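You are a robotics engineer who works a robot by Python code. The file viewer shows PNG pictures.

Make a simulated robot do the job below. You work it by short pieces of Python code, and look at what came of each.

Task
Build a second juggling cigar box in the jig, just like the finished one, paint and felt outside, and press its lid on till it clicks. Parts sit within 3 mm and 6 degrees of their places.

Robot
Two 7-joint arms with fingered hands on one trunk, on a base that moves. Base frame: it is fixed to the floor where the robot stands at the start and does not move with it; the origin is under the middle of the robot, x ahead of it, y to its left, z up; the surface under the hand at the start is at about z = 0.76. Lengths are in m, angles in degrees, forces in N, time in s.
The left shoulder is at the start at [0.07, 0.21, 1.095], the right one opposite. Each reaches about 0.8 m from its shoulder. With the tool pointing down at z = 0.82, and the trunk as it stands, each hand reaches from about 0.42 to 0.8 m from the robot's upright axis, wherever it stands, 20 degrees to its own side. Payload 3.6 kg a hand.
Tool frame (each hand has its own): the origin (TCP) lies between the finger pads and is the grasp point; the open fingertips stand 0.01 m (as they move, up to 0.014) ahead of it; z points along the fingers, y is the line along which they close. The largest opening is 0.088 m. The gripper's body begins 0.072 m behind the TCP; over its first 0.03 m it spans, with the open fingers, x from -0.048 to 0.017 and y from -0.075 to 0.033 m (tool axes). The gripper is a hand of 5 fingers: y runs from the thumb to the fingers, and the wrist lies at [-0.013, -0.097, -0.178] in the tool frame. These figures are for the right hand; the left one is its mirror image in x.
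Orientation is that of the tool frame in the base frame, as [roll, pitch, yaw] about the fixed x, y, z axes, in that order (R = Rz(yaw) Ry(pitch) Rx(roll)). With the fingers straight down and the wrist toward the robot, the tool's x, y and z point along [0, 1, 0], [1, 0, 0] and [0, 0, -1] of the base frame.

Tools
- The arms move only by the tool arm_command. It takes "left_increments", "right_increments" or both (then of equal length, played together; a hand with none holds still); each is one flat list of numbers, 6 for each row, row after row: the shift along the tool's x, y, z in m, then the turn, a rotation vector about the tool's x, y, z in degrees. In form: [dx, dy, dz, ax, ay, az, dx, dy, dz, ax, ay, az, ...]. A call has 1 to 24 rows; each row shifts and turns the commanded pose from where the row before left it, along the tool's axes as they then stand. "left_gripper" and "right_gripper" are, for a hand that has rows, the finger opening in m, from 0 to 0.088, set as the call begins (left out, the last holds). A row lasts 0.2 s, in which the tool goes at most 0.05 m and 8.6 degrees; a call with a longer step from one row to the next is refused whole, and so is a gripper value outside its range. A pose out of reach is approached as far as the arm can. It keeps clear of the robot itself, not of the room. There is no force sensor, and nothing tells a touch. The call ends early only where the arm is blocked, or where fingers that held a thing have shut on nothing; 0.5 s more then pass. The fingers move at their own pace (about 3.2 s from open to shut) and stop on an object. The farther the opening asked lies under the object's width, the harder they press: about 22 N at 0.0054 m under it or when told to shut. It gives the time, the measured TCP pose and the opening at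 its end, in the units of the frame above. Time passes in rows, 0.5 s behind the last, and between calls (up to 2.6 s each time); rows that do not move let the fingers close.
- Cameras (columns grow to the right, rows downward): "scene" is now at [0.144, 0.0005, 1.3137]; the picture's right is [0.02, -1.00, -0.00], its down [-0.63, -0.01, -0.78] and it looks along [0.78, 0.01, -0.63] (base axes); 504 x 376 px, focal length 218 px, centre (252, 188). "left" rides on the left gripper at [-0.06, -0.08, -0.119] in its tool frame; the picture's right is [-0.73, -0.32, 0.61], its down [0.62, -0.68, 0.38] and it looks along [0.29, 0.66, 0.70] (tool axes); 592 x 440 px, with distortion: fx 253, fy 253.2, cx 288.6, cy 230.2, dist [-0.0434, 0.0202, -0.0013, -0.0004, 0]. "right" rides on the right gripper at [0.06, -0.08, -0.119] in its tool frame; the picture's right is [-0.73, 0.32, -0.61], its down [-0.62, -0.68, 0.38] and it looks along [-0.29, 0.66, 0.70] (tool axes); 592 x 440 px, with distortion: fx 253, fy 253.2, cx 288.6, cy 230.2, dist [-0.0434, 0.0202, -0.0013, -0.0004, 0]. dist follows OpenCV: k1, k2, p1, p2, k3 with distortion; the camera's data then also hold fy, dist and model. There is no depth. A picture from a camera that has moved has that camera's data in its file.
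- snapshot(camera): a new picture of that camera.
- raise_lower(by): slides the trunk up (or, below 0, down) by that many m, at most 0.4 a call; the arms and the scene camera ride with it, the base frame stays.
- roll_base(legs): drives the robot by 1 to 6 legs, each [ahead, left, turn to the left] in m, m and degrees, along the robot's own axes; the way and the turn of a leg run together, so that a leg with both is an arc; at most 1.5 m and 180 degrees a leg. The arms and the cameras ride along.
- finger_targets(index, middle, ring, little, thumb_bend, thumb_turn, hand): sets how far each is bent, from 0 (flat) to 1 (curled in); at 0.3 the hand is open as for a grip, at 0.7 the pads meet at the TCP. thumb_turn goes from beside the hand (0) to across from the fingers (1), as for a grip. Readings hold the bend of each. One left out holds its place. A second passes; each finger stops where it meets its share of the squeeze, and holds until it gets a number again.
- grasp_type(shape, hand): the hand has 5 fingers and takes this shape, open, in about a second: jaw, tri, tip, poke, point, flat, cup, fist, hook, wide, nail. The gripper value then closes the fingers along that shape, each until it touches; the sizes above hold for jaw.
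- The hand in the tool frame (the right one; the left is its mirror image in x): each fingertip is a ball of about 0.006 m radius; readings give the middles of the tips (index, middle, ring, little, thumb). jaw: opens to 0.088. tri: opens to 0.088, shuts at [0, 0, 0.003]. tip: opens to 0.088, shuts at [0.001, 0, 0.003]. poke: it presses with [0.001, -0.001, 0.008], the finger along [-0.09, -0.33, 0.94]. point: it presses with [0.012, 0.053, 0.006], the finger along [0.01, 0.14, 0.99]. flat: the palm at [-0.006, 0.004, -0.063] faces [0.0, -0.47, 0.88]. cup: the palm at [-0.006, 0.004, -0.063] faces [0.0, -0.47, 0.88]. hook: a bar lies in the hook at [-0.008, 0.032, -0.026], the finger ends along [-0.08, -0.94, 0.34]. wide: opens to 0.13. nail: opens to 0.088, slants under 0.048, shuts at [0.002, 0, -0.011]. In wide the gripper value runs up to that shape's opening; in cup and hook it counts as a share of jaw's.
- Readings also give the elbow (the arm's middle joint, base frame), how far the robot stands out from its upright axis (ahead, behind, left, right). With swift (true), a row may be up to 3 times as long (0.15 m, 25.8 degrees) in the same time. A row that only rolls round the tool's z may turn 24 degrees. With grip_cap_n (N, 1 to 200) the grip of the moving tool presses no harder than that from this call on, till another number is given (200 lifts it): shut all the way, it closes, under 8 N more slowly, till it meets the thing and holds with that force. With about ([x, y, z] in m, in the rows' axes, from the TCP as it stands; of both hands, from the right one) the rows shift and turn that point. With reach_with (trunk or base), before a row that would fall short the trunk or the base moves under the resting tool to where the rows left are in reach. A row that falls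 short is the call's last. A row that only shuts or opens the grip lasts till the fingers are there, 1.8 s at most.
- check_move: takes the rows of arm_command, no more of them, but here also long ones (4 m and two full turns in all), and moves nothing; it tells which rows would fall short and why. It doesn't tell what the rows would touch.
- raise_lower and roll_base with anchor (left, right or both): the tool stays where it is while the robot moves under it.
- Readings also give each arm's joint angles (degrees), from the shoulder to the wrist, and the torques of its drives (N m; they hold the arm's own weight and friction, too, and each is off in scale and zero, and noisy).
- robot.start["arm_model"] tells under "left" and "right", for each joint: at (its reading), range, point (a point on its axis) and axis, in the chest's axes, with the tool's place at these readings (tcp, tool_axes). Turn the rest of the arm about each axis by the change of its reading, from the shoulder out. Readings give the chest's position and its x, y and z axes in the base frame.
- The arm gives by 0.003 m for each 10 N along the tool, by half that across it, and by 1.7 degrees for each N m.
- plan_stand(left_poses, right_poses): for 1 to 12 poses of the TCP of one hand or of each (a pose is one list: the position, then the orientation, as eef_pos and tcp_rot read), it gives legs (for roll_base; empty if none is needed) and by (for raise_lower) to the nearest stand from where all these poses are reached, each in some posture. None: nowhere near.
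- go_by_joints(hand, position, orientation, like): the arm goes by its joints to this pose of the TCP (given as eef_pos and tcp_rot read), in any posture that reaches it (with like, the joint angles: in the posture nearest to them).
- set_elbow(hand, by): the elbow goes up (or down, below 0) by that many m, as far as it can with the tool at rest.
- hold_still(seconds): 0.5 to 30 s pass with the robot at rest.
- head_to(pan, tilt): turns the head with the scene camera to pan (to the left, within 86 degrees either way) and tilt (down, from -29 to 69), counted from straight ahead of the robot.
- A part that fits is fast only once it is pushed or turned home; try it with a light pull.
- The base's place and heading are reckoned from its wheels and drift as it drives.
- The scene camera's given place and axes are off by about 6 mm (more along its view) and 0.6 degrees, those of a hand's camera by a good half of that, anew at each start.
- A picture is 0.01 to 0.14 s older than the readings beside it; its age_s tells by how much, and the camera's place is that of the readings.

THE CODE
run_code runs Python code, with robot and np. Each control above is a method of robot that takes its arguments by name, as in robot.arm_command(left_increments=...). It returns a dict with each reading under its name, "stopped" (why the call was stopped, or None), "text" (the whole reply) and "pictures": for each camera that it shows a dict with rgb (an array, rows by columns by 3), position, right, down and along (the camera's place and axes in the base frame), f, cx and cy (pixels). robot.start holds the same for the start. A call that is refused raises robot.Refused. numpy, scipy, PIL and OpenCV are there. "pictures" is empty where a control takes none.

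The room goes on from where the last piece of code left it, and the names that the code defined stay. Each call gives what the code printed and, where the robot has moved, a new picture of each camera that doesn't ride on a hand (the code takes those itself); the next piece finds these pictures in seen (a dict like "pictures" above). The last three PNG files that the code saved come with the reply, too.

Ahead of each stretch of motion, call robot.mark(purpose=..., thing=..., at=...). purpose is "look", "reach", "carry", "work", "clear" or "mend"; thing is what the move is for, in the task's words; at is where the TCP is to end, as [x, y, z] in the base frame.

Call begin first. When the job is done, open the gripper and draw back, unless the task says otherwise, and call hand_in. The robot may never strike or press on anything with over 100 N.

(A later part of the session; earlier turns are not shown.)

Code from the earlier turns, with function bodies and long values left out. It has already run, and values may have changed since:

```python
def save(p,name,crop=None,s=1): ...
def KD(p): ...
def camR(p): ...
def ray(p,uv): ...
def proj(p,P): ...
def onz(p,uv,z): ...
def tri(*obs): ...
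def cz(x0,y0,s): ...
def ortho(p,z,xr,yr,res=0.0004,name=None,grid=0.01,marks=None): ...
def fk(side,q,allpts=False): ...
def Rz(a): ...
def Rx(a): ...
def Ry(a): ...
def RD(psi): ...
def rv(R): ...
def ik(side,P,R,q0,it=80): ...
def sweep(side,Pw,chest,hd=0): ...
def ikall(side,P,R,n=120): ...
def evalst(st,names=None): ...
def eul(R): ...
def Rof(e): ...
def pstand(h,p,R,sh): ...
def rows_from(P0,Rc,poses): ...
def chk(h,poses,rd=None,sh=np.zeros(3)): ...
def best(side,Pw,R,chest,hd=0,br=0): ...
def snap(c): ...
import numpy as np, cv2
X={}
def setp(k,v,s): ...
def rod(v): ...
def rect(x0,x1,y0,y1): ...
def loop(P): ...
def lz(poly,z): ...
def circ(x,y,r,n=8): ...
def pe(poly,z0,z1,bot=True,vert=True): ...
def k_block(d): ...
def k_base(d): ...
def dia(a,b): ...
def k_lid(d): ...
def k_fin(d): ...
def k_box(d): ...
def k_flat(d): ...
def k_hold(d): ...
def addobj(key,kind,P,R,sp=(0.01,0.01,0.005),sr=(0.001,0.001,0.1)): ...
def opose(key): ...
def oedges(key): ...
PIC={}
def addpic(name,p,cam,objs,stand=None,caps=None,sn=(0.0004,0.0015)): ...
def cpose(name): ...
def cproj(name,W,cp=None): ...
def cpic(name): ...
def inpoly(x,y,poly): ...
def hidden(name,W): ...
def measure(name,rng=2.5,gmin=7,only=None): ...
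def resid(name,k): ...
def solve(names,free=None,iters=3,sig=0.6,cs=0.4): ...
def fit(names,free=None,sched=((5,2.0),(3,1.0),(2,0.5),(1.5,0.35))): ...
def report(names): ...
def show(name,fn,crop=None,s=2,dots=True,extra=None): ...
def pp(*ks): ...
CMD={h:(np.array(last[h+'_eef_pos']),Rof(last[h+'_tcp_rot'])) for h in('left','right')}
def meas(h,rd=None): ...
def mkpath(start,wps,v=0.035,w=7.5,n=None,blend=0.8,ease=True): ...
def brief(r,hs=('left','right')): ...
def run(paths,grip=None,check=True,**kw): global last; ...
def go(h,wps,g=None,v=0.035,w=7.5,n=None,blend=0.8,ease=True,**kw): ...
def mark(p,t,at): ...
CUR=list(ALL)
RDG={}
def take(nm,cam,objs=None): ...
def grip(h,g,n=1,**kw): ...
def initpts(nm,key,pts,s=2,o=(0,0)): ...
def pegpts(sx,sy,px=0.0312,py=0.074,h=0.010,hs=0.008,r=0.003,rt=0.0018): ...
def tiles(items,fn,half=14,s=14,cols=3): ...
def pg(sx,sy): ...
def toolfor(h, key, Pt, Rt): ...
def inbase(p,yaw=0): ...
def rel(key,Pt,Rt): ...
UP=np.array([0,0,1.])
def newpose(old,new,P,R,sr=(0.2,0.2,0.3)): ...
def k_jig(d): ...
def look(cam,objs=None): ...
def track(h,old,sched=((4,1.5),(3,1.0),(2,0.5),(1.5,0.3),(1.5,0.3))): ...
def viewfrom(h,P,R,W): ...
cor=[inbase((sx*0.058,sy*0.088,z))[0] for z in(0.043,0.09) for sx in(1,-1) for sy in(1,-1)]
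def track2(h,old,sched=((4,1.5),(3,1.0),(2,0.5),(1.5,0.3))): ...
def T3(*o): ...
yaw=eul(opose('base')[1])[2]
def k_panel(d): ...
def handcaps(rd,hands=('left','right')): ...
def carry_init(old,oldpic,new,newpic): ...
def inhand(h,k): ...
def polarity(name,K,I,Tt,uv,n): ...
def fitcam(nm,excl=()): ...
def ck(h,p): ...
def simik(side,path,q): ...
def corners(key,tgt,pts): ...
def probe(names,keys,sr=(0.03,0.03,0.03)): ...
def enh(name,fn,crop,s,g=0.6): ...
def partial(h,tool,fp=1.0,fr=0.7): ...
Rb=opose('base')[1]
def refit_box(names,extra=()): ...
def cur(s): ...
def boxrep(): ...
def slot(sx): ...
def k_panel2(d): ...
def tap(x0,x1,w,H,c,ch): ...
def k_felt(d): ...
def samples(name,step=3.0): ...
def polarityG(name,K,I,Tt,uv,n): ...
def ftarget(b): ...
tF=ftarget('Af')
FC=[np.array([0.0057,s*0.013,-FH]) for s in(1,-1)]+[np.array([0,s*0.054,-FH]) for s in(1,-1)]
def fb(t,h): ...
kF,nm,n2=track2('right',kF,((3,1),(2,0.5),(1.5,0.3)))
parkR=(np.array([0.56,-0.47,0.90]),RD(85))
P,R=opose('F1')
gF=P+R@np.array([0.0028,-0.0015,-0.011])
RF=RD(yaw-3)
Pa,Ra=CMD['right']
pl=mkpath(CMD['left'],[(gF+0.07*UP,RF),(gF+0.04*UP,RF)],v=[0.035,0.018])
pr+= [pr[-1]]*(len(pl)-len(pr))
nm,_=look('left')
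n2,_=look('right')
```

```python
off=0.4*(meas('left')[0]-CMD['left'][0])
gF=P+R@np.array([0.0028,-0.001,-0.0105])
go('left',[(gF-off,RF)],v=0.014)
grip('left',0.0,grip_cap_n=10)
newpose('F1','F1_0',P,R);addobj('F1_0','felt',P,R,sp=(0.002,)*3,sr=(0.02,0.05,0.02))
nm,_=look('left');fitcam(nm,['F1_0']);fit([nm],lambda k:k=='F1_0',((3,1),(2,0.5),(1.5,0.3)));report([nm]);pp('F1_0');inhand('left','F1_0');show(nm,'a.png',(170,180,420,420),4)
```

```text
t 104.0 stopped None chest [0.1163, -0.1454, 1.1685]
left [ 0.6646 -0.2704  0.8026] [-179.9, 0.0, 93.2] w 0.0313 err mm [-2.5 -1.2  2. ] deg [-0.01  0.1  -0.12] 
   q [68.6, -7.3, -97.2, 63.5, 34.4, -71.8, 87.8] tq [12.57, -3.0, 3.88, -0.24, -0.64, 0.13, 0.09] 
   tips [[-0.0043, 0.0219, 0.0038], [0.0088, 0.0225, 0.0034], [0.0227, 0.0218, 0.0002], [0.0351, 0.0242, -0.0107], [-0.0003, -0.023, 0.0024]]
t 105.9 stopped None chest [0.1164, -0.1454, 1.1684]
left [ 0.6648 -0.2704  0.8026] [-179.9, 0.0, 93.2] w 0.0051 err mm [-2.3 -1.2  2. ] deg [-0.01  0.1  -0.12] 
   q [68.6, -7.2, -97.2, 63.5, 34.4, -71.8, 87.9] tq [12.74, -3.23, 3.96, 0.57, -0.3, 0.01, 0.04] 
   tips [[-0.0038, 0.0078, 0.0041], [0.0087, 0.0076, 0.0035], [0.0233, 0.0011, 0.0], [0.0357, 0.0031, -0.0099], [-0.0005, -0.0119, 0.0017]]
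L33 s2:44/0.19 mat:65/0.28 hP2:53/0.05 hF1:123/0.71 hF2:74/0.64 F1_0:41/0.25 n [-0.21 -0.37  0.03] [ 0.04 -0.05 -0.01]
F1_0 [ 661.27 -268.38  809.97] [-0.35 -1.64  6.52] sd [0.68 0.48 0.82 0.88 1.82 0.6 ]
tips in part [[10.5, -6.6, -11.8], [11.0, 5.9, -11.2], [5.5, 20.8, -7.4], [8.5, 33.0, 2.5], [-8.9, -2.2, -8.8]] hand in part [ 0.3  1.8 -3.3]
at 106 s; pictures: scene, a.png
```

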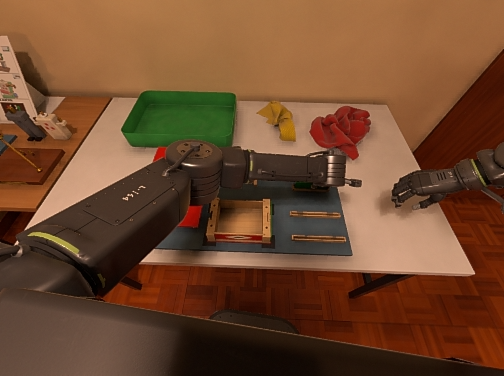

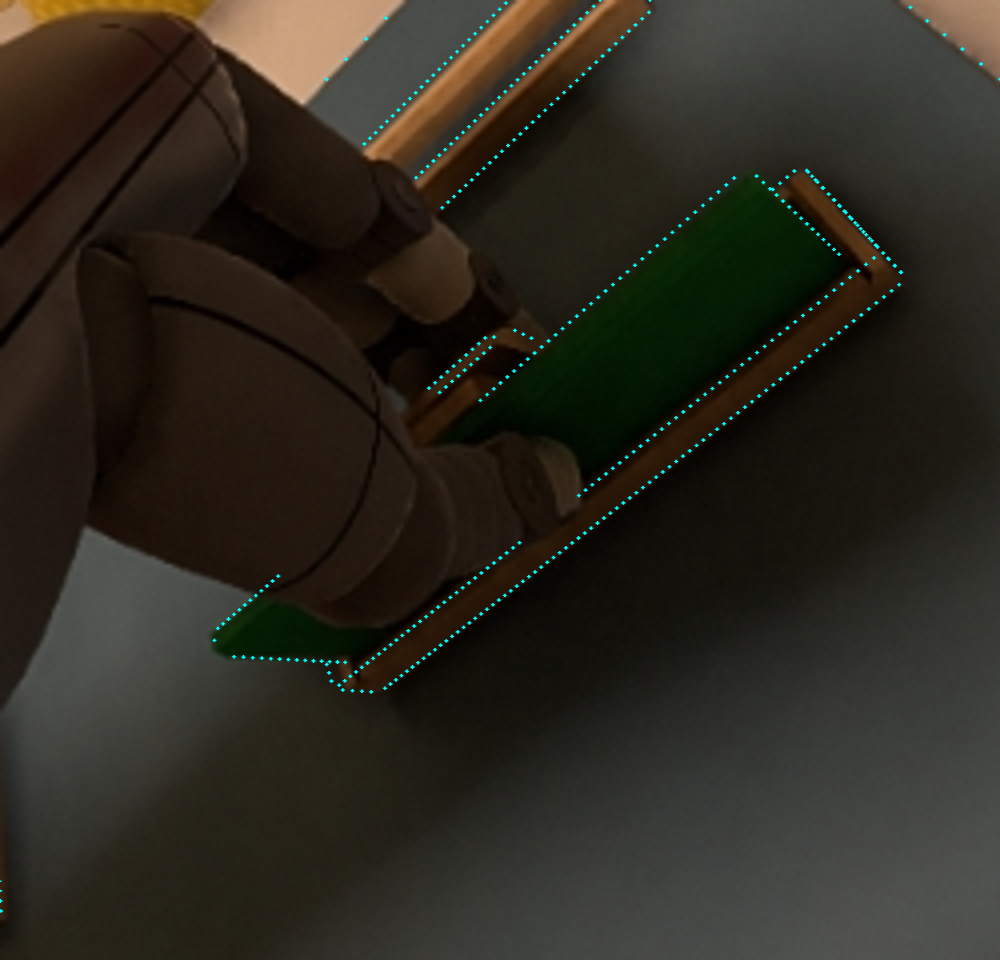

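```python
tF=ftarget('Bf');Ph,Rh=toolfor('left','F1_0',tF[0]+0.050*UP,tF[1])
mark('carry','left felt pad',Ph-0.03*UP)
Pa,Ra=CMD['left']
go('left',[(Pa+0.018*UP,Ra),(Pa+0.068*UP,Rz(-5)@Ra),(Ph+0.018*UP,Rh),(Ph,Rh)],v=[0.009,0.022,0.035,0.012])
kF,nm,n2=track2('left','F1_0',((8,3),(6,2),(4,1.5),(3,1),(2,0.5),(1.5,0.3)));refit_box([nm,n2],[kF]);boxrep();tF=ftarget('Bf')
rel(kF,*tF);corners(kF,tF,FC);inhand('left',kF);show(nm,'a.png',(170,120,450,420),3.6);show(n2,'b.png',(230,0,350,130),8)
```

```text
t 110.6 stopped None chest [0.1141, -0.1436, 1.1691]
left [0.4961 0.015  0.858 ] [-178.3, -0.4, 3.2] w 0.0055 err mm [-2.   1.2  1. ] deg [ 0.05 -0.14 -0.02] 
   q [89.4, 62.1, -115.7, 120.5, 99.5, -37.5, -41.0] tq [9.74, -1.02, 4.44, 0.38, 0.12, 0.39, -0.02] 
   tips [[-0.0038, 0.0078, 0.0041], [0.0087, 0.0076, 0.0035], [0.0233, 0.0011, 0.0], [0.0357, 0.0031, -0.0099], [-0.0005, -0.0119, 0.0017]]
L34 Af~R31:117/0.18 Bf~R31:113/0.18 base~R31:71/0.26 lid0:78/0.18 s1:68/0.08 jig:68/0.27 P2f~R31:244/0.51 F2f~R31:14/1.35 mat:106/0.16 hP1:48/0.15 hP2:48/0.21 F1_l34:109/0.07 n [ 0.09  0.3  -0.09] [ 0.02 -0.06 -0.11]
R32 Af~R31:82/0.13 Bf~R31:61/0.17 base~R31:7/0.22 lid0:24/0.20 fin:22/0.06 s1:39/0.14 s2:39/0.13 label:12/0.25 jig:30/0.82 P1f~R31:22/0.33 P2f~R31:69/0.42 F2f~R31:50/0.53 mat:128/0.12 hP1:89/0.17 hP2:83/0.21 hF1:12/0.53 F1_l34:43/0.07 n [-0.41  0.23  0.09] [-0.07 -0.1  -0.04]
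L34 lid0:77/0.10 s1:68/0.07 Af~L34:112/0.08 Bf~L34:109/0.11 base~L34:70/0.03 jig:57/0.25 P2f~L34:218/0.45 F2f~L34:13/0.85 mat:106/0.16 hP1:46/0.21 hP2:48/0.11 F1_l34:108/0.06 n [0.12 0.01 0.21] [-0.04 -0.02 -0.07]
R32 lid0:22/0.23 fin:22/0.06 s1:38/0.15 s2:39/0.18 label:12/0.23 Af~L34:82/0.10 Bf~L34:80/0.15 base~L34:7/0.25 jig:29/0.77 P1f~L34:22/0.33 P2f~L34:63/0.40 F2f~L34:52/0.48 mat:127/0.17 hP1:81/0.12 hP2:81/0.17 hF1:11/0.39 F1_l34:43/0.06 n [-0.35  0.12  0.07] [-0.06 -0.11 -0.03]
base~L34 [507.6  -64.15 774.05] [0.  0.  6.3] sd [0.19 0.16 0.1  0.03 0.03 0.18]
   Af~L34 [  0.3  -73.73  42.9 ] [0.03 0.01 0.01] sd [0.29 0.31 0.23 0.24 0.19 0.32]
   Bf~L34 [ 0.28 73.77 42.93] [  -0.04   -0.06 -179.81] sd [0.26 0.18 0.29 0.22 0.22 0.16]
   P1f~L34 [50.74 -0.74 42.38] [   0.      0.   -179.95] sd [0.89 1.   0.96 0.28 0.28 0.56]
   P2f~L34 [-49.9   -0.46  41.9 ] [ 0.    0.03 -0.05] sd [0.3  0.97 0.95 0.28 0.27 0.3 ]
   F2f~L34 [  0.63 -84.06  42.6 ] [-0.   -0.   90.14] sd [0.82 0.84 0.66 0.28 0.28 0.56]
F1_l34 off target mm [ 0.14  0.99 49.62] deg [-0.98 -0.9  -2.17] sd [0.23 0.19 0.26 0.2  0.27 0.16]
  pt [ 13.  -6. -43.] off [ 0.57 -0.24 49.93]
  pt [-13.  -6. -43.] off [ 0.59  0.75 49.52]
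  pt [ 54.   0. -43.] off [ 0.75 -1.79 50.49]
  pt [-54.  -0. -43.] off [ 0.83  2.29 48.77]
tips in part [[12.6, -7.1, -12.8], [12.7, 5.4, -12.3], [6.6, 20.2, -8.6], [9.3, 32.6, 1.0], [-6.9, -3.4, -9.5]] hand in part [-0.5  2.6 -1.1]
at 111 s; pictures: scene, a.png, b.png
```

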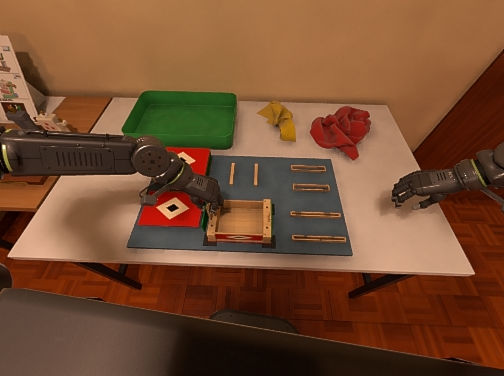

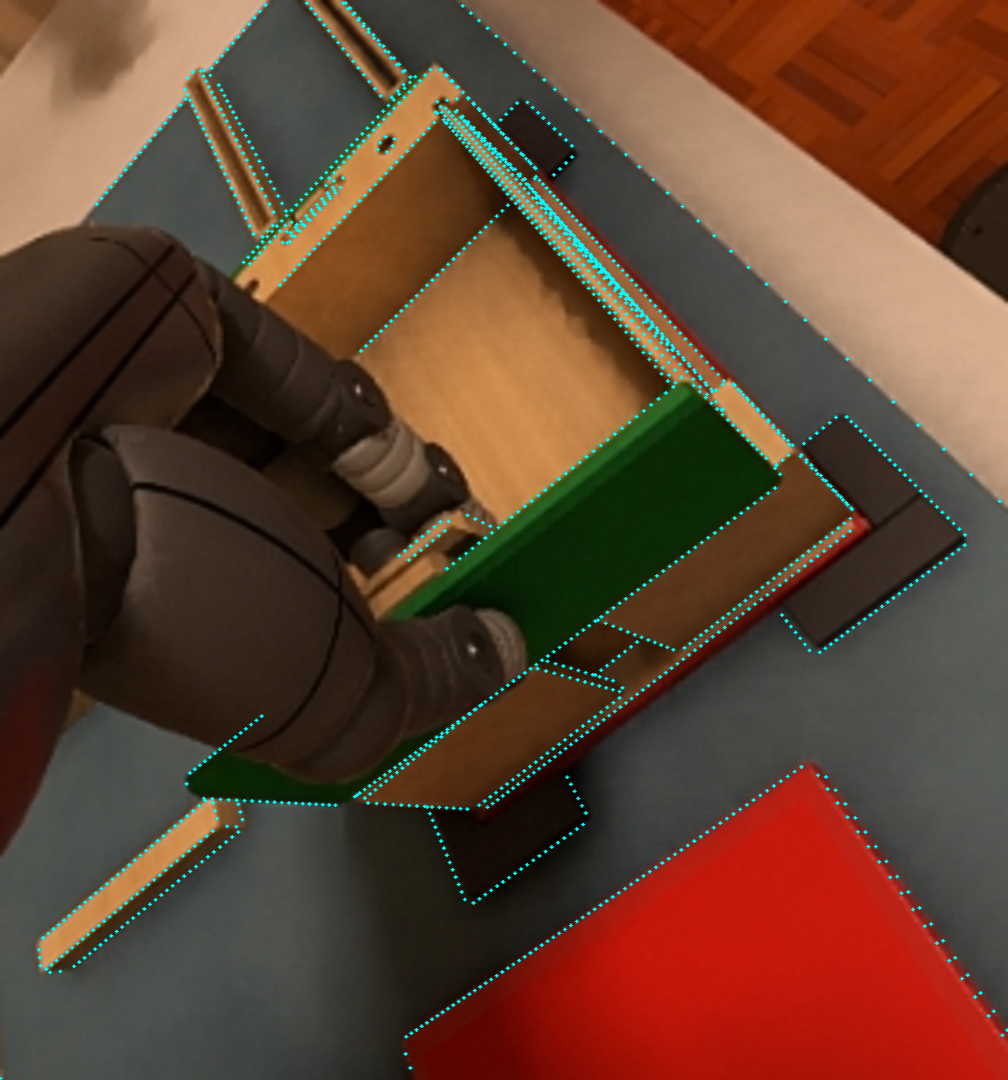

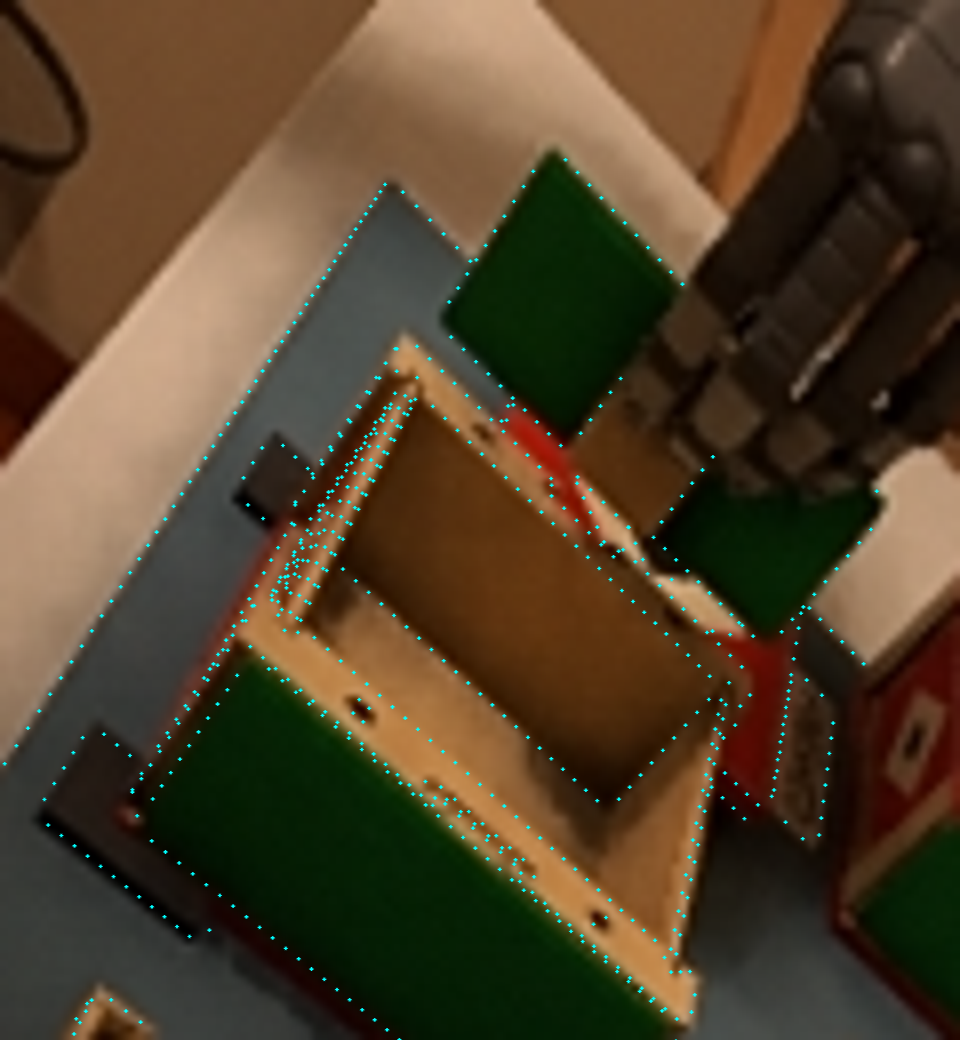

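```python
go('left',[toolfor('left',kF,*fb(tF,0.0448))],n=3)
kF,nm,n2=track2('left',kF,((3,1),(2,0.5),(1.5,0.3)));rel(kF,*tF);corners(kF,tF,FC);inhand('left',kF);show(nm,'a.png',(170,120,450,420),3)
```

```text
t 111.6 stopped None chest [0.1141, -0.1436, 1.1691]
left [0.497  0.0131 0.8519] [-177.4, 0.8, 5.3] w 0.0055 err mm [-1.1 -0.1 -0.2] deg [-0.01  0.13 -0.1 ] 
   q [89.3, 60.9, -116.2, 120.1, 97.8, -37.2, -37.0] tq [10.39, -1.16, 4.41, 0.04, 0.07, 0.38, 0.02] 
   tips [[-0.0038, 0.0078, 0.0041], [0.0087, 0.0076, 0.0035], [0.0233, 0.0011, 0.0], [0.0357, 0.0031, -0.0099], [-0.0005, -0.0119, 0.0017]]
L35 Af~L34:126/0.09 Bf~L34:102/0.13 base~L34:72/0.04 lid0:74/0.08 s1:67/0.06 jig:62/0.34 P2f~L34:251/0.55 F2f~L34:21/0.26 mat:109/0.11 hP1:49/0.12 hP2:51/0.08 hF1:6/0.79 F1_l35:111/0.06 n [ 0.16 -0.08 -0.06] [0.03 0.03 0.03]
R33 Af~L34:83/0.09 Bf~L34:82/0.23 base~L34:7/0.24 lid0:13/0.24 fin:22/0.05 s1:39/0.17 s2:39/0.17 label:12/0.24 jig:30/0.77 P1f~L34:21/0.35 P2f~L34:68/0.42 F2f~L34:57/0.53 mat:127/0.18 hP1:88/0.12 hP2:83/0.17 hF1:12/0.53 F1_l35:44/0.15 n [-0.37  0.11  0.06] [-0.05 -0.12 -0.03]
F1_l35 off target mm [-0.33 -1.55 44.85] deg [-0.05  0.28 -0.2 ] sd [0.22 0.17 0.25 0.18 0.31 0.16]
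  pt [ 13.  -6. -43.] off [-0.55 -1.63 44.79]
  pt [-13.  -6. -43.] off [-0.55 -1.54 44.92]
  pt [ 54.   0. -43.] off [-0.53 -1.78 44.59]
  pt [-54.  -0. -43.] off [-0.53 -1.39 45.11]
tips in part [[12.1, -5.9, -14.1], [12.1, 6.6, -13.6], [6.0, 21.3, -10.0], [8.7, 33.8, -0.3], [-7.4, -2.2, -10.8]] hand in part [-0.5  2.7 -1. ]
at 112 s; pictures: scene, a.png
```

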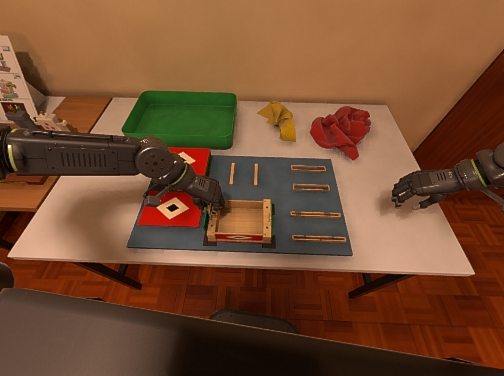

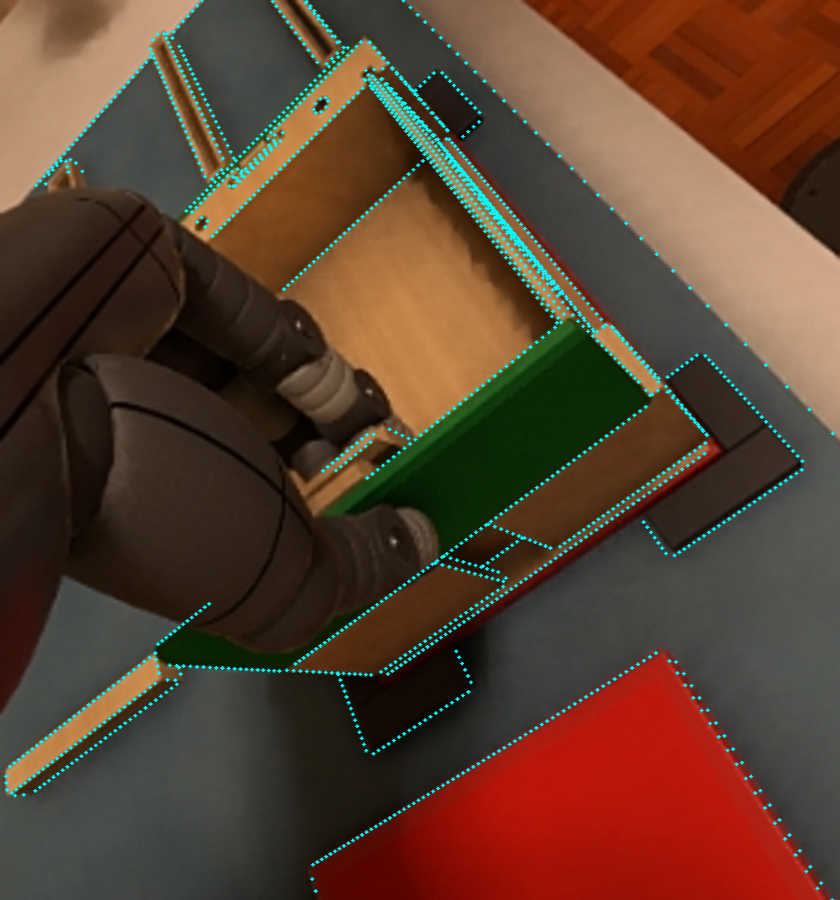

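```python
go('left',[toolfor('left',kF,*fb(tF,0.0440))],n=2)
kF,nm,n2=track2('left',kF,((3,1),(2,0.5),(1.5,0.3)));rel(kF,*tF);corners(kF,tF,FC)
```

```text
t 112.4 stopped None chest [0.114, -0.1436, 1.1691]
left [0.4977 0.0151 0.851 ] [-177.4, 0.4, 5.2] w 0.0055 err mm [-0.6 -0.  -0.2] deg [-0.06 -0.   -0.4 ] 
   q [89.2, 61.2, -116.2, 120.1, 97.4, -37.1, -37.1] tq [9.29, -0.02, 3.53, 0.05, 0.15, 0.5, 0.0] 
   tips [[-0.0038, 0.0078, 0.0041], [0.0087, 0.0076, 0.0035], [0.0233, 0.0011, 0.0], [0.0357, 0.0031, -0.0099], [-0.0005, -0.0119, 0.0017]]
L36 Af~L34:131/0.09 Bf~L34:103/0.15 base~L34:72/0.03 lid0:75/0.10 s1:65/0.05 jig:67/0.37 P2f~L34:255/0.52 F2f~L34:15/0.36 mat:109/0.09 hP1:48/0.19 hP2:50/0.11 hF1:8/0.40 F1_l36:111/0.06 n [ 0.53 -0.11 -0.07] [ 0.01  0.03 -0.08]
R34 Af~L34:83/0.09 Bf~L34:82/0.23 base~L34:7/0.20 lid0:15/0.30 fin:22/0.06 s1:39/0.15 s2:39/0.18 label:12/0.23 jig:30/0.77 P1f~L34:22/0.31 P2f~L34:66/0.43 F2f~L34:59/0.53 mat:129/0.18 hP1:89/0.18 hP2:82/0.18 hF1:12/0.54 F1_l36:45/0.16 n [-0.35  0.13  0.08] [-0.05 -0.11 -0.03]
F1_l36 off target mm [ 0.7  -0.05 44.53] deg [ 0.07 -0.22 -0.2 ] sd [0.21 0.17 0.25 0.18 0.29 0.15]
  pt [ 13.  -6. -43.] off [ 0.85 -0.05 44.57]
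  pt [-13.  -6. -43.] off [ 0.85  0.04 44.47]
  pt [ 54.   0. -43.] off [ 0.87 -0.19 44.74]
  pt [-54.  -0. -43.] off [ 0.87  0.19 44.32]
at 112 s; pictures: scene
```

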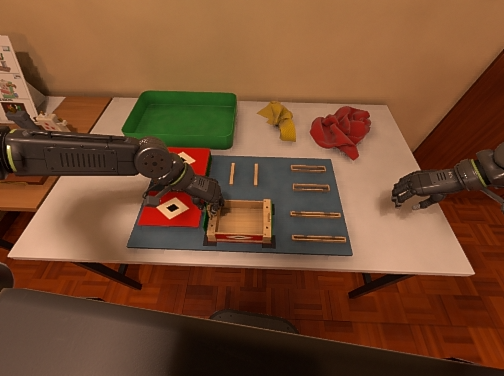

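```python
Pa,Ra=CMD['left'];Pa=Pa+Rb@np.array([-0.0004,0.0001,0])
run({'left':[(Pa-z*UP,Ra) for z in(0.001,0.0025,0.0045,0.0075,0.011)]})
kF,nm,n2=track2('left',kF,((3,1),(2,0.5),(1.5,0.3)));rel(kF,*tF);corners(kF,tF,FC);inhand('left',kF);show(nm,'a.png',(170,120,450,420),3)
```

```text
t 113.9 stopped None chest [0.1141, -0.1436, 1.1691]
left [0.4969 0.0147 0.8408] [-177.4, 0.5, 5.2] w 0.005 err mm [-1.  -0.5  0.6] deg [-0.07  0.1  -0.4 ] 
   q [87.7, 60.6, -116.6, 119.3, 96.3, -35.8, -37.3] tq [9.19, -0.78, 4.01, 0.0, 0.07, 0.49, 0.02] 
   tips [[-0.0044, 0.0066, 0.0045], [0.009, 0.0066, 0.0035], [0.0233, 0.0011, 0.0], [0.0357, 0.0031, -0.0099], [-0.0005, -0.0123, 0.0018]]
L37 Af~L34:128/0.08 Bf~L34:108/0.22 base~L34:74/0.04 lid0:74/0.18 s1:69/0.06 jig:69/0.37 P2f~L34:262/0.51 F2f~L34:15/0.35 mat:111/0.11 hP1:45/0.20 hP2:45/0.12 hF1:11/0.23 F1_l37:114/0.06 n [ 0.92  0.14 -0.44] [-0.03  0.11  0.  ]
R35 Af~L34:83/0.09 Bf~L34:82/0.11 base~L34:7/0.26 lid0:13/0.22 fin:22/0.06 s1:39/0.16 s2:39/0.17 label:12/0.25 jig:30/0.77 P1f~L34:21/0.33 P2f~L34:67/0.39 F2f~L34:56/0.54 mat:128/0.15 hP1:89/0.15 hP2:83/0.18 hF1:12/0.57 F1_l37:24/0.09 n [-0.38  0.14  0.09] [-0.06 -0.11 -0.03]
F1_l37 off target mm [-0.38  0.06 33.16] deg [-0.48 -0.57  0.18] sd [0.19 0.19 0.27 0.2  0.31 0.15]
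  pt [ 13.  -6. -43.] off [ 0.06 -0.25 33.34]
  pt [-13.  -6. -43.] off [ 0.07 -0.33 33.08]
  pt [ 54.   0. -43.] off [ 0.04 -0.12 33.7 ]
  pt [-54.  -0. -43.] off [ 0.05 -0.47 32.63]
tips in part [[10.7, -6.6, -13.9], [11.1, 6.8, -13.1], [6.1, 21.3, -9.6], [9.0, 33.8, -0.1], [-7.9, -2.2, -10.2]] hand in part [-1.1  3.1 -1.5]
at 114 s; pictures: scene, a.png
```

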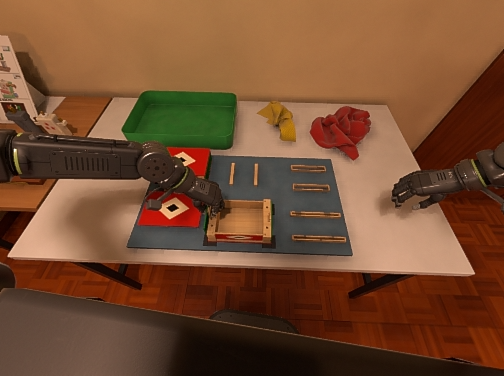

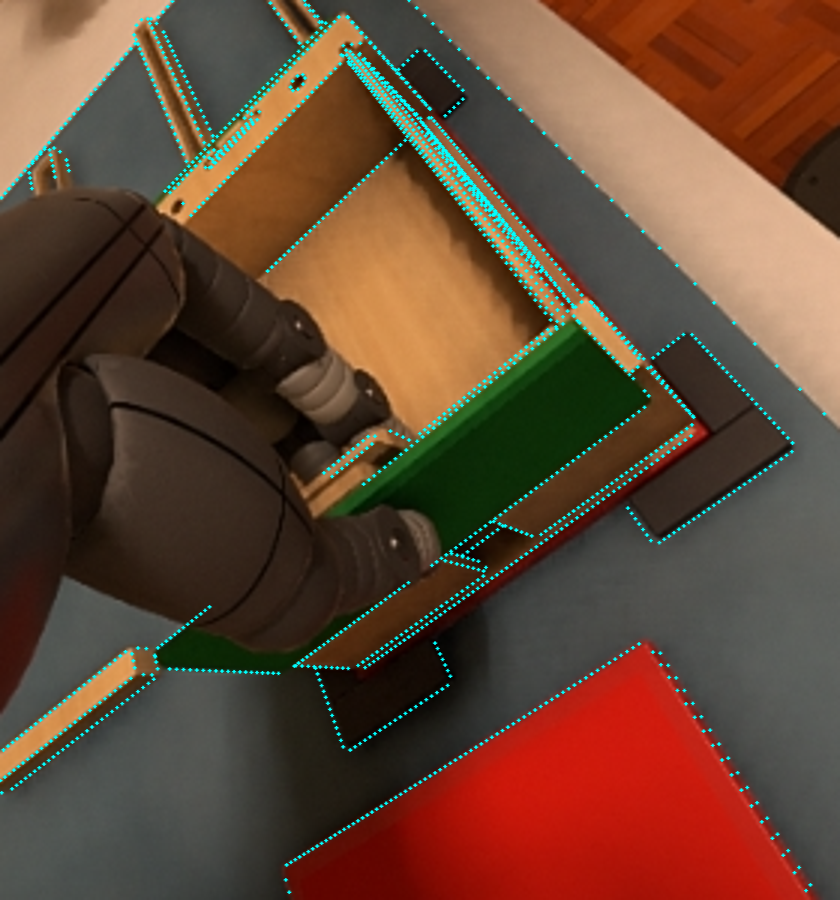

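```python
Pa,Ra=CMD['left']
go('left',[(Pa-0.0095*UP,Ra)],v=0.004)
mark('clear','left felt pad',Pa+0.03*UP)
grip('left',0.03)
newpose(kF,'F1f',*tF,sr=(0.01,0.01,0.02))
nm,_=look('left');n2,_=look('right');refit_box([nm,n2]);boxrep();show(nm,'a.png',(170,100,450,420),3,False)
enh('R24','b.png',(0,20,290,170),4.4,0.5);enh('R3','c.png',(200,80,320,190),9,0.5);pp('lid0','fin','label');print(X['d_lid']*1e3)
```

```text
t 114.9 stopped None chest [0.1141, -0.1436, 1.1691]
left [0.4973 0.0139 0.8321] [-177.4, 0.5, 5.6] w 0.0051 err mm [-0.6 -1.3  1.4] deg [-0.07  0.1  -0.  ] 
   q [86.5, 60.1, -116.9, 118.6, 95.4, -34.7, -36.9] tq [9.28, -0.23, 3.96, -0.12, 0.02, 0.37, 0.0] 
   tips [[-0.0044, 0.0066, 0.0045], [0.009, 0.0066, 0.0035], [0.0233, 0.0011, 0.0], [0.0357, 0.0031, -0.0099], [-0.0005, -0.0123, 0.0018]]
t 116.4 stopped None chest [0.1141, -0.1436, 1.1691]
left [0.4961 0.0154 0.8319] [-177.4, 0.5, 5.8] w 0.0313 err mm [-1.8  0.2  1.2] deg [-0.07  0.1   0.2 ] 
   q [86.4, 60.2, -116.9, 118.5, 95.3, -34.7, -37.0] tq [9.6, -0.31, 4.56, 0.27, 0.14, 0.41, 0.06] 
   tips [[-0.0047, 0.0227, 0.0026], [0.009, 0.0214, 0.0025], [0.0232, 0.0206, 0.0], [0.0365, 0.0227, -0.0099], [-0.0001, -0.0217, 0.0032]]
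L38 Af~L38:130/0.07 Bf~L38:121/0.11 base~L38:30/0.03 lid0:76/0.12 s1:72/0.07 jig:58/0.31 P2f~L38:238/0.34 F1f~L38:79/0.12 F2f~L38:15/0.25 mat:112/0.14 hP1:43/0.21 hP2:44/0.09 hF1:16/0.17 n [ 0.3  -0.32 -0.05] [-0.    0.02 -0.04]
R36 Af~L38:83/0.09 Bf~L38:70/0.13 base~L38:7/0.22 lid0:28/0.24 fin:22/0.04 s1:39/0.19 s2:39/0.22 label:12/0.24 jig:29/0.70 P1f~L38:22/0.31 P2f~L38:63/0.43 F1f~L38:4/0.20 F2f~L38:57/0.36 mat:130/0.19 hP1:82/0.11 hP2:81/0.16 hF1:12/0.54 n [-0.35  0.09  0.06] [-0.04 -0.12 -0.02]
base~L38 [507.63 -64.32 774.05] [0.   0.   6.31] sd [0.18 0.5  0.1  0.03 0.03 0.19]
   Af~L38 [  0.31 -73.53  43.  ] [0.   0.01 0.09] sd [0.26 0.32 0.21 0.23 0.18 0.31]
   Bf~L38 [ 0.32 73.92 42.99] [   0.     -0.06 -179.78] sd [0.17 0.22 0.28 0.24 0.21 0.22]
   P1f~L38 [50.76 -0.58 42.4 ] [   0.      0.   -179.95] sd [0.88 1.   0.96 0.28 0.28 0.56]
   P2f~L38 [-49.85  -0.3   41.91] [-0.    0.01 -0.  ] sd [0.24 0.97 0.97 0.28 0.27 0.2 ]
   F1f~L38 [ 0.72 83.7  42.64] [  0.02  -0.09 -89.77] sd [0.36 0.36 0.69 0.24 0.27 0.32]
   F2f~L38 [  0.58 -83.94  42.94] [ 0.    0.   90.12] sd [0.75 0.73 0.52 0.28 0.28 0.56]
lid0 [523.2  145.24 780.82] [0.02 0.2  6.27] sd [0.31 0.3  0.48 0.06 0.08 0.05]
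fin [674.22 160.76 823.28] [ 0.   -0.    6.31] sd [0.38 0.36 0.5  0.05 0.06 0.22]
label [599.56 152.62 768.29] [0.   0.   6.32] sd [0.34 0.33 0.51 0.06 0.06 0.1 ]
[114.7996 175.0224   5.5424  37.8702  49.6529  14.8643  19.9577]
at 116 s; pictures: scene, a.png, b.png, c.png
```

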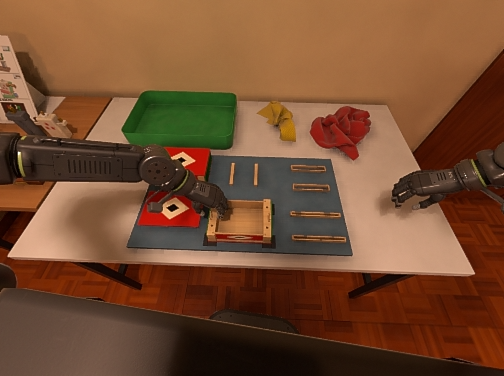

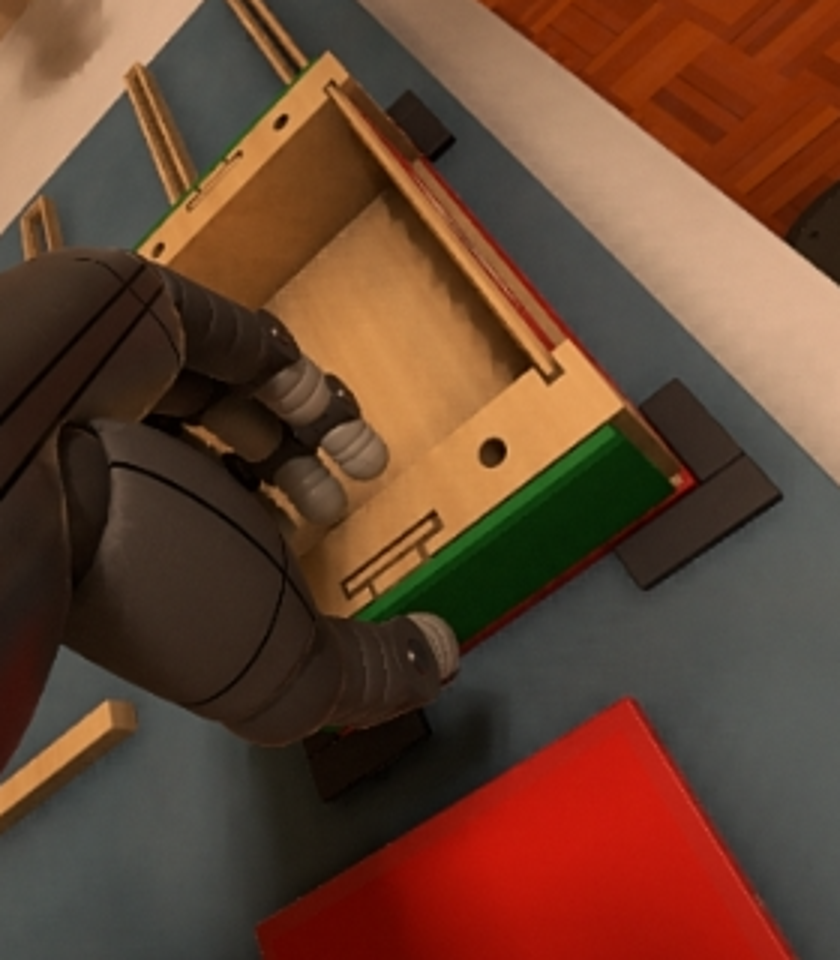

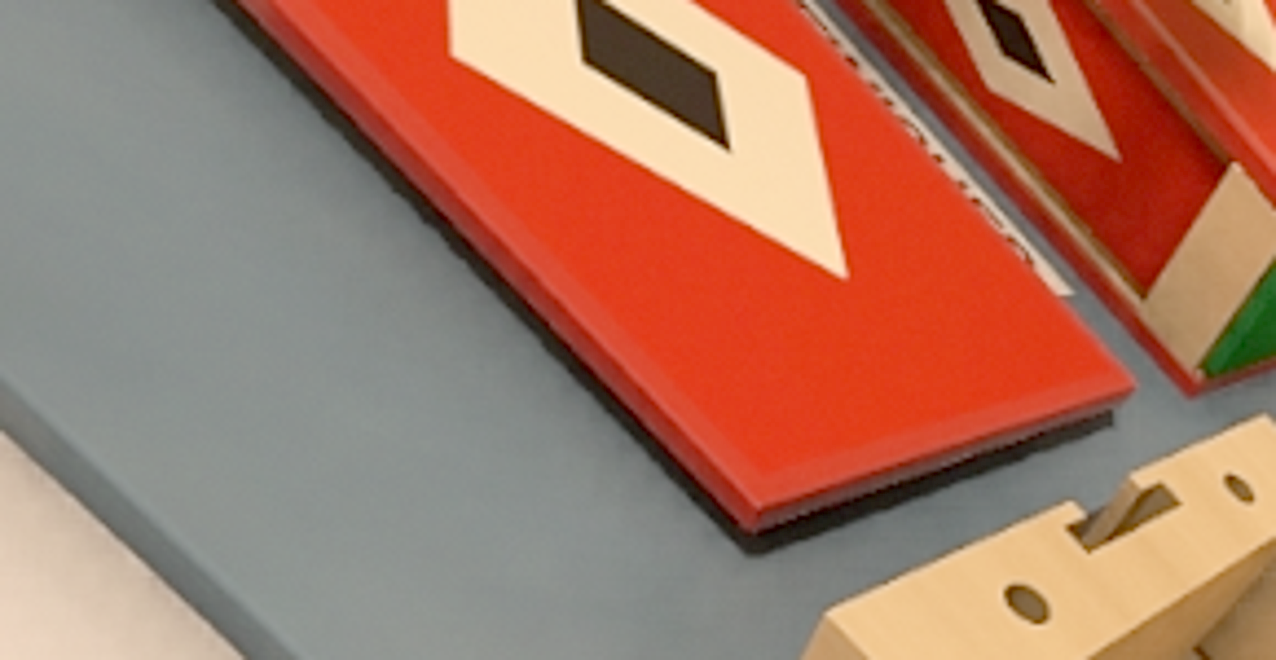

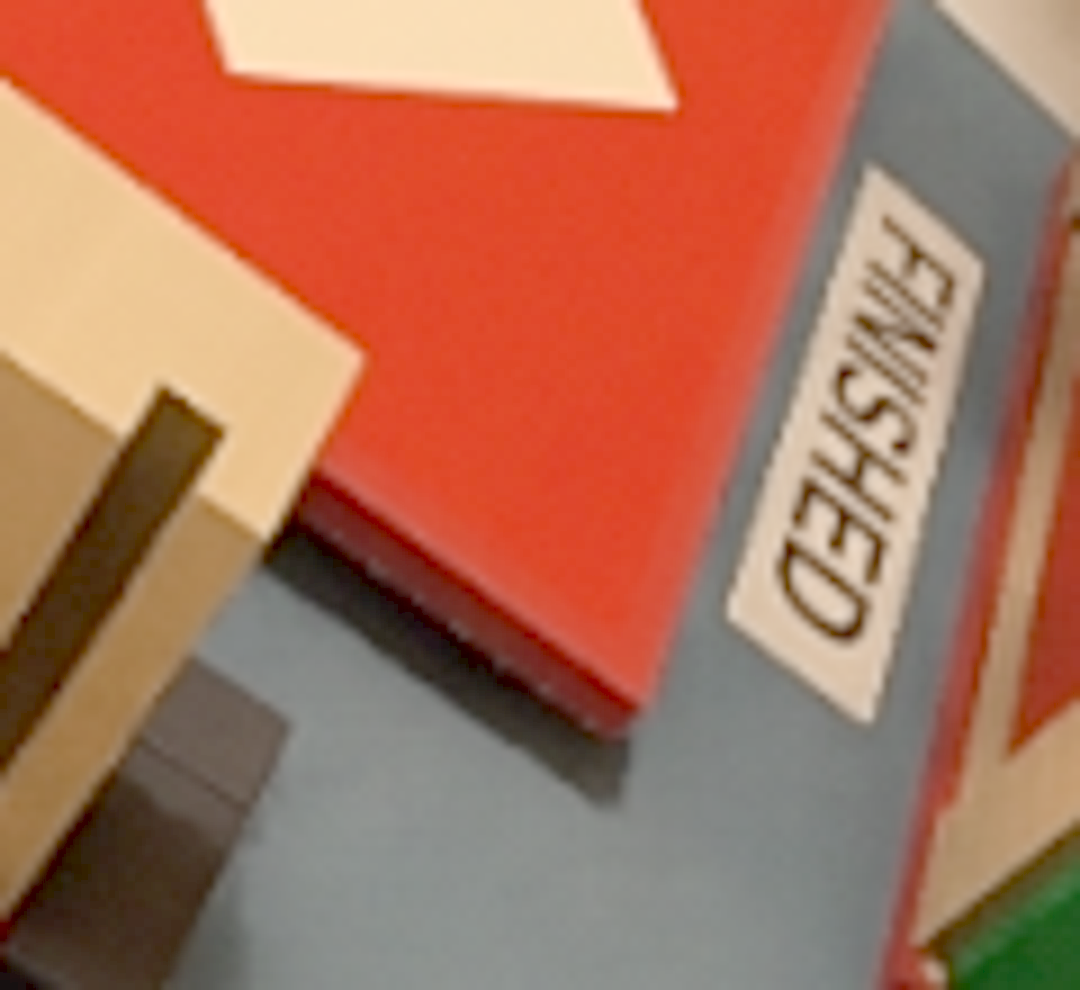

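```python
Pl,Rl=opose('lid0');mark('reach','lid',Pl)
r=robot.grasp_type(shape='wide',hand='left');last=r;brief(r,['left']);print(r['left_bend'])
```

```text
t 117.3 stopped None chest [0.1141, -0.1436, 1.1691]
left [0.4961 0.0153 0.832 ] [-177.4, 0.4, 5.6] w 0.1258 err mm [-1.8  0.1  1.3] deg [-0.06 -0.   -0.  ] 
   q [86.4, 60.2, -116.9, 118.5, 95.3, -34.7, -37.0] tq [9.46, -0.16, 4.1, 0.2, 0.15, 0.47, 0.05] 
   tips [[-0.0047, 0.069, -0.011], [0.009, 0.067, -0.009], [0.0232, 0.0651, -0.009], [0.0388, 0.062, -0.027], [0.0006, -0.0691, -0.0112]]
[0.15, 0.18, 0.18, 0.06, 0.0, 1.0]
at 117 s; pictures: scene
```

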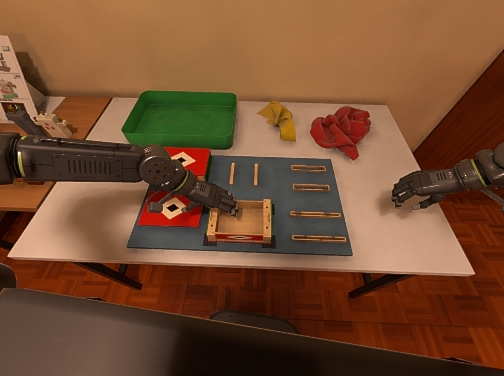

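```python
nm,_=look('left');n2,_=look('right');ns,_=look('scene')
P,R=meas('left');tips=np.array(last['left_fingertips'])@R.T+P
show(nm,'a.png',(150,130,450,440),3.5,False,tips);show(n2,'b.png',(260,0,380,110),8,False,tips);show(ns,'c.png',(140,140,270,250),8,False,tips)
```

```text
at 117 s; pictures: a.png, b.png, c.png
```

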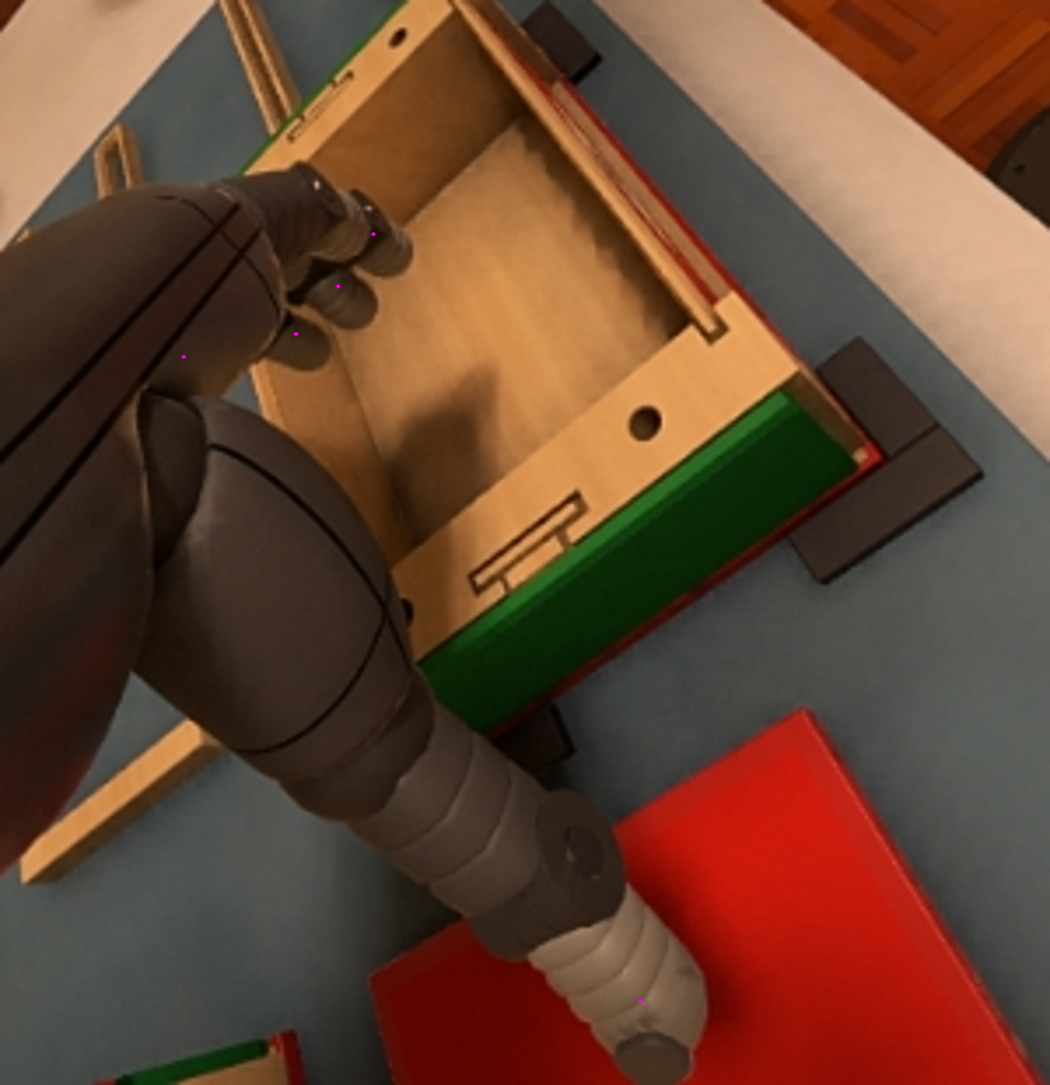

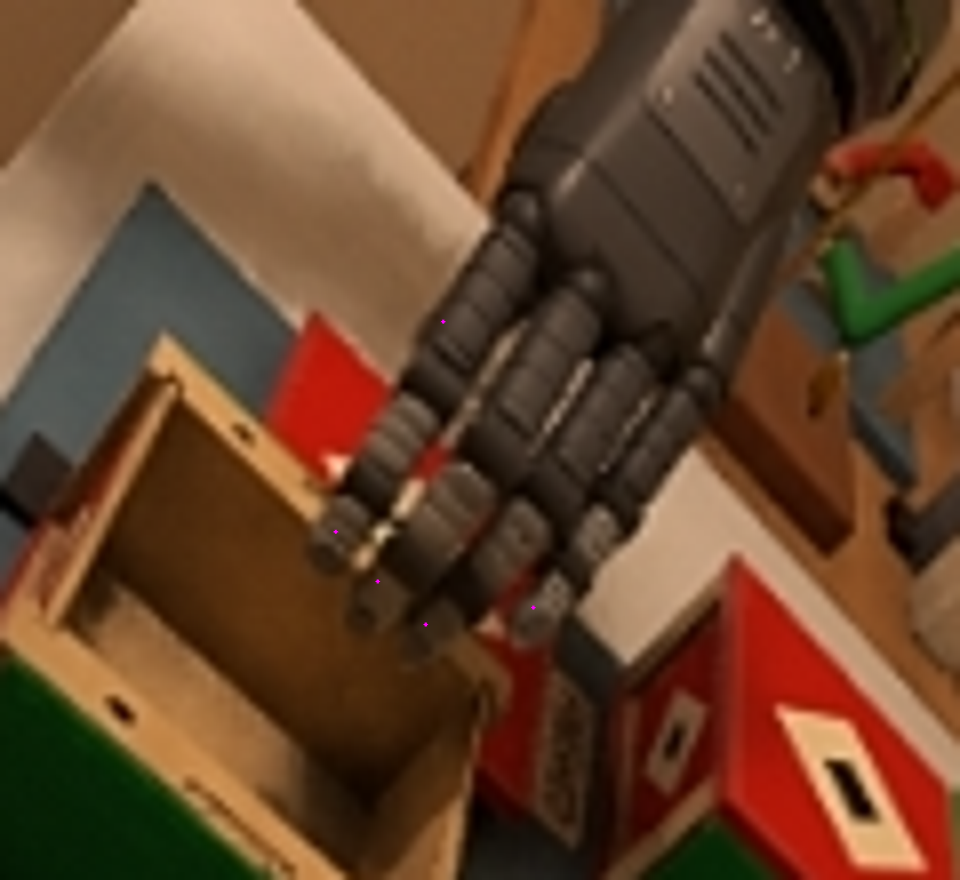

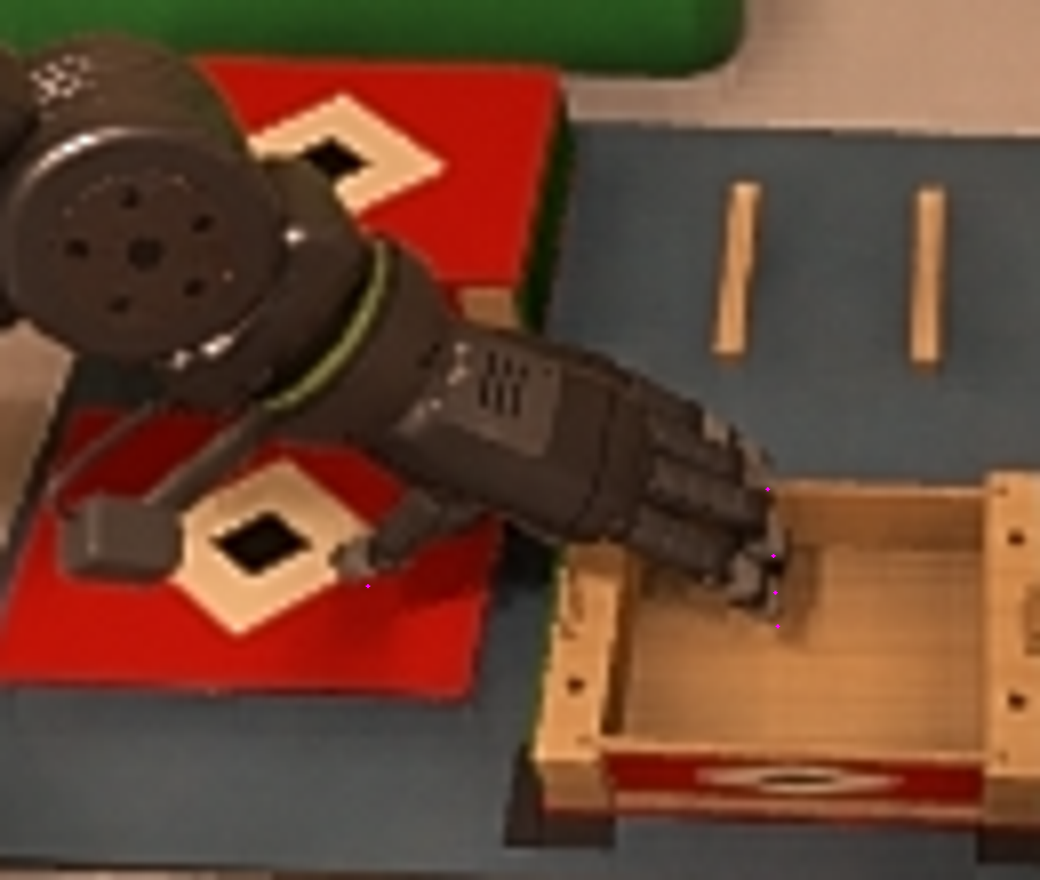

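```python
def intool(name,h,uv,x):
    o,d=ray(cpic(name),uv);P,R=meas(h,RDG[name]);o=R.T@(o-P);d=R.T@d;return np.round((o+d*(x-o[0])/d[0])*1e3,1)
c=cz(150,130,3.5)
for lab,uv,xs in(('thumb IP',(577,862),(-0.006,-0.008)),('thumb tip cap',(653,1060),(0,0.002)),('thumb ball',(655,1010),(0,)),('index DIP',(369,208),(-0.010,-0.012)),('index PIP',(317,185),(-0.011,-0.013)),('index ball',(386,251),(-0.0047,)),('middle ball',(352,303),(0.009,)),('ring ball',(308,347),(0.023,))):
    print(lab,[intool(nm,'left',c(*uv),x) for x in xs])
c=cz(170,120,3.6)
print('closed',intool('L34','left',c(474,650),-0.007),intool('L34','left',c(443,470),-0.010),intool('L34','left',c(358,390),-0.011),RDG['L34']['left_fingertips'])
print('41mm',intool('L8','left',(623/2,655/2),-0.007),intool('L8','left',(565/2,460/2),-0.0115),intool('L8','left',(575/2,490/2),-0.0056),RDG['L8']['left_fingertips'])
```

```text
thumb IP [array([ -6. , -56.8, -24.9]), array([ -8. , -57.6, -28.3])]
thumb tip cap [array([  0. , -74.4, -14.2]), array([  2. , -74.3, -10.8])]
thumb ball [array([  0. , -70.4,  -9.9])]
index DIP [array([-10. ,  65.8, -18.7]), array([-12. ,  60. , -22.6])]
index PIP [array([-11. ,  56.6, -36.2]), array([-13. ,  51.1, -39.5])]
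index ball [array([-4.7, 65. , -8.6])]
middle ball [array([ 9. , 63.5, -5.9])]
ring ball [array([23. , 62.2, -6.4])]
closed [ -7.  -22.5 -12.9] [-10.   12.9  -3.7] [-11.   20.6 -23.3] [[-0.0038, 0.0078, 0.0041], [0.0087, 0.0076, 0.0035], [0.0233, 0.0011, 0.0], [0.0357, 0.0031, -0.0099], [-0.0005, -0.0119, 0.0017]]
41mm [ -7.  -35.8 -12.5] [-11.5  31.6  -5.9] [-5.6 27.9  4.5] [[-0.0056, 0.0274, 0.0031], [0.0085, 0.0278, 0.003], [0.0232, 0.0264, -0.0001], [0.036, 0.0289, -0.01], [0.0004, -0.028, 0.0016]]
at 117 s; pictures: none, as the robot has not moved
```

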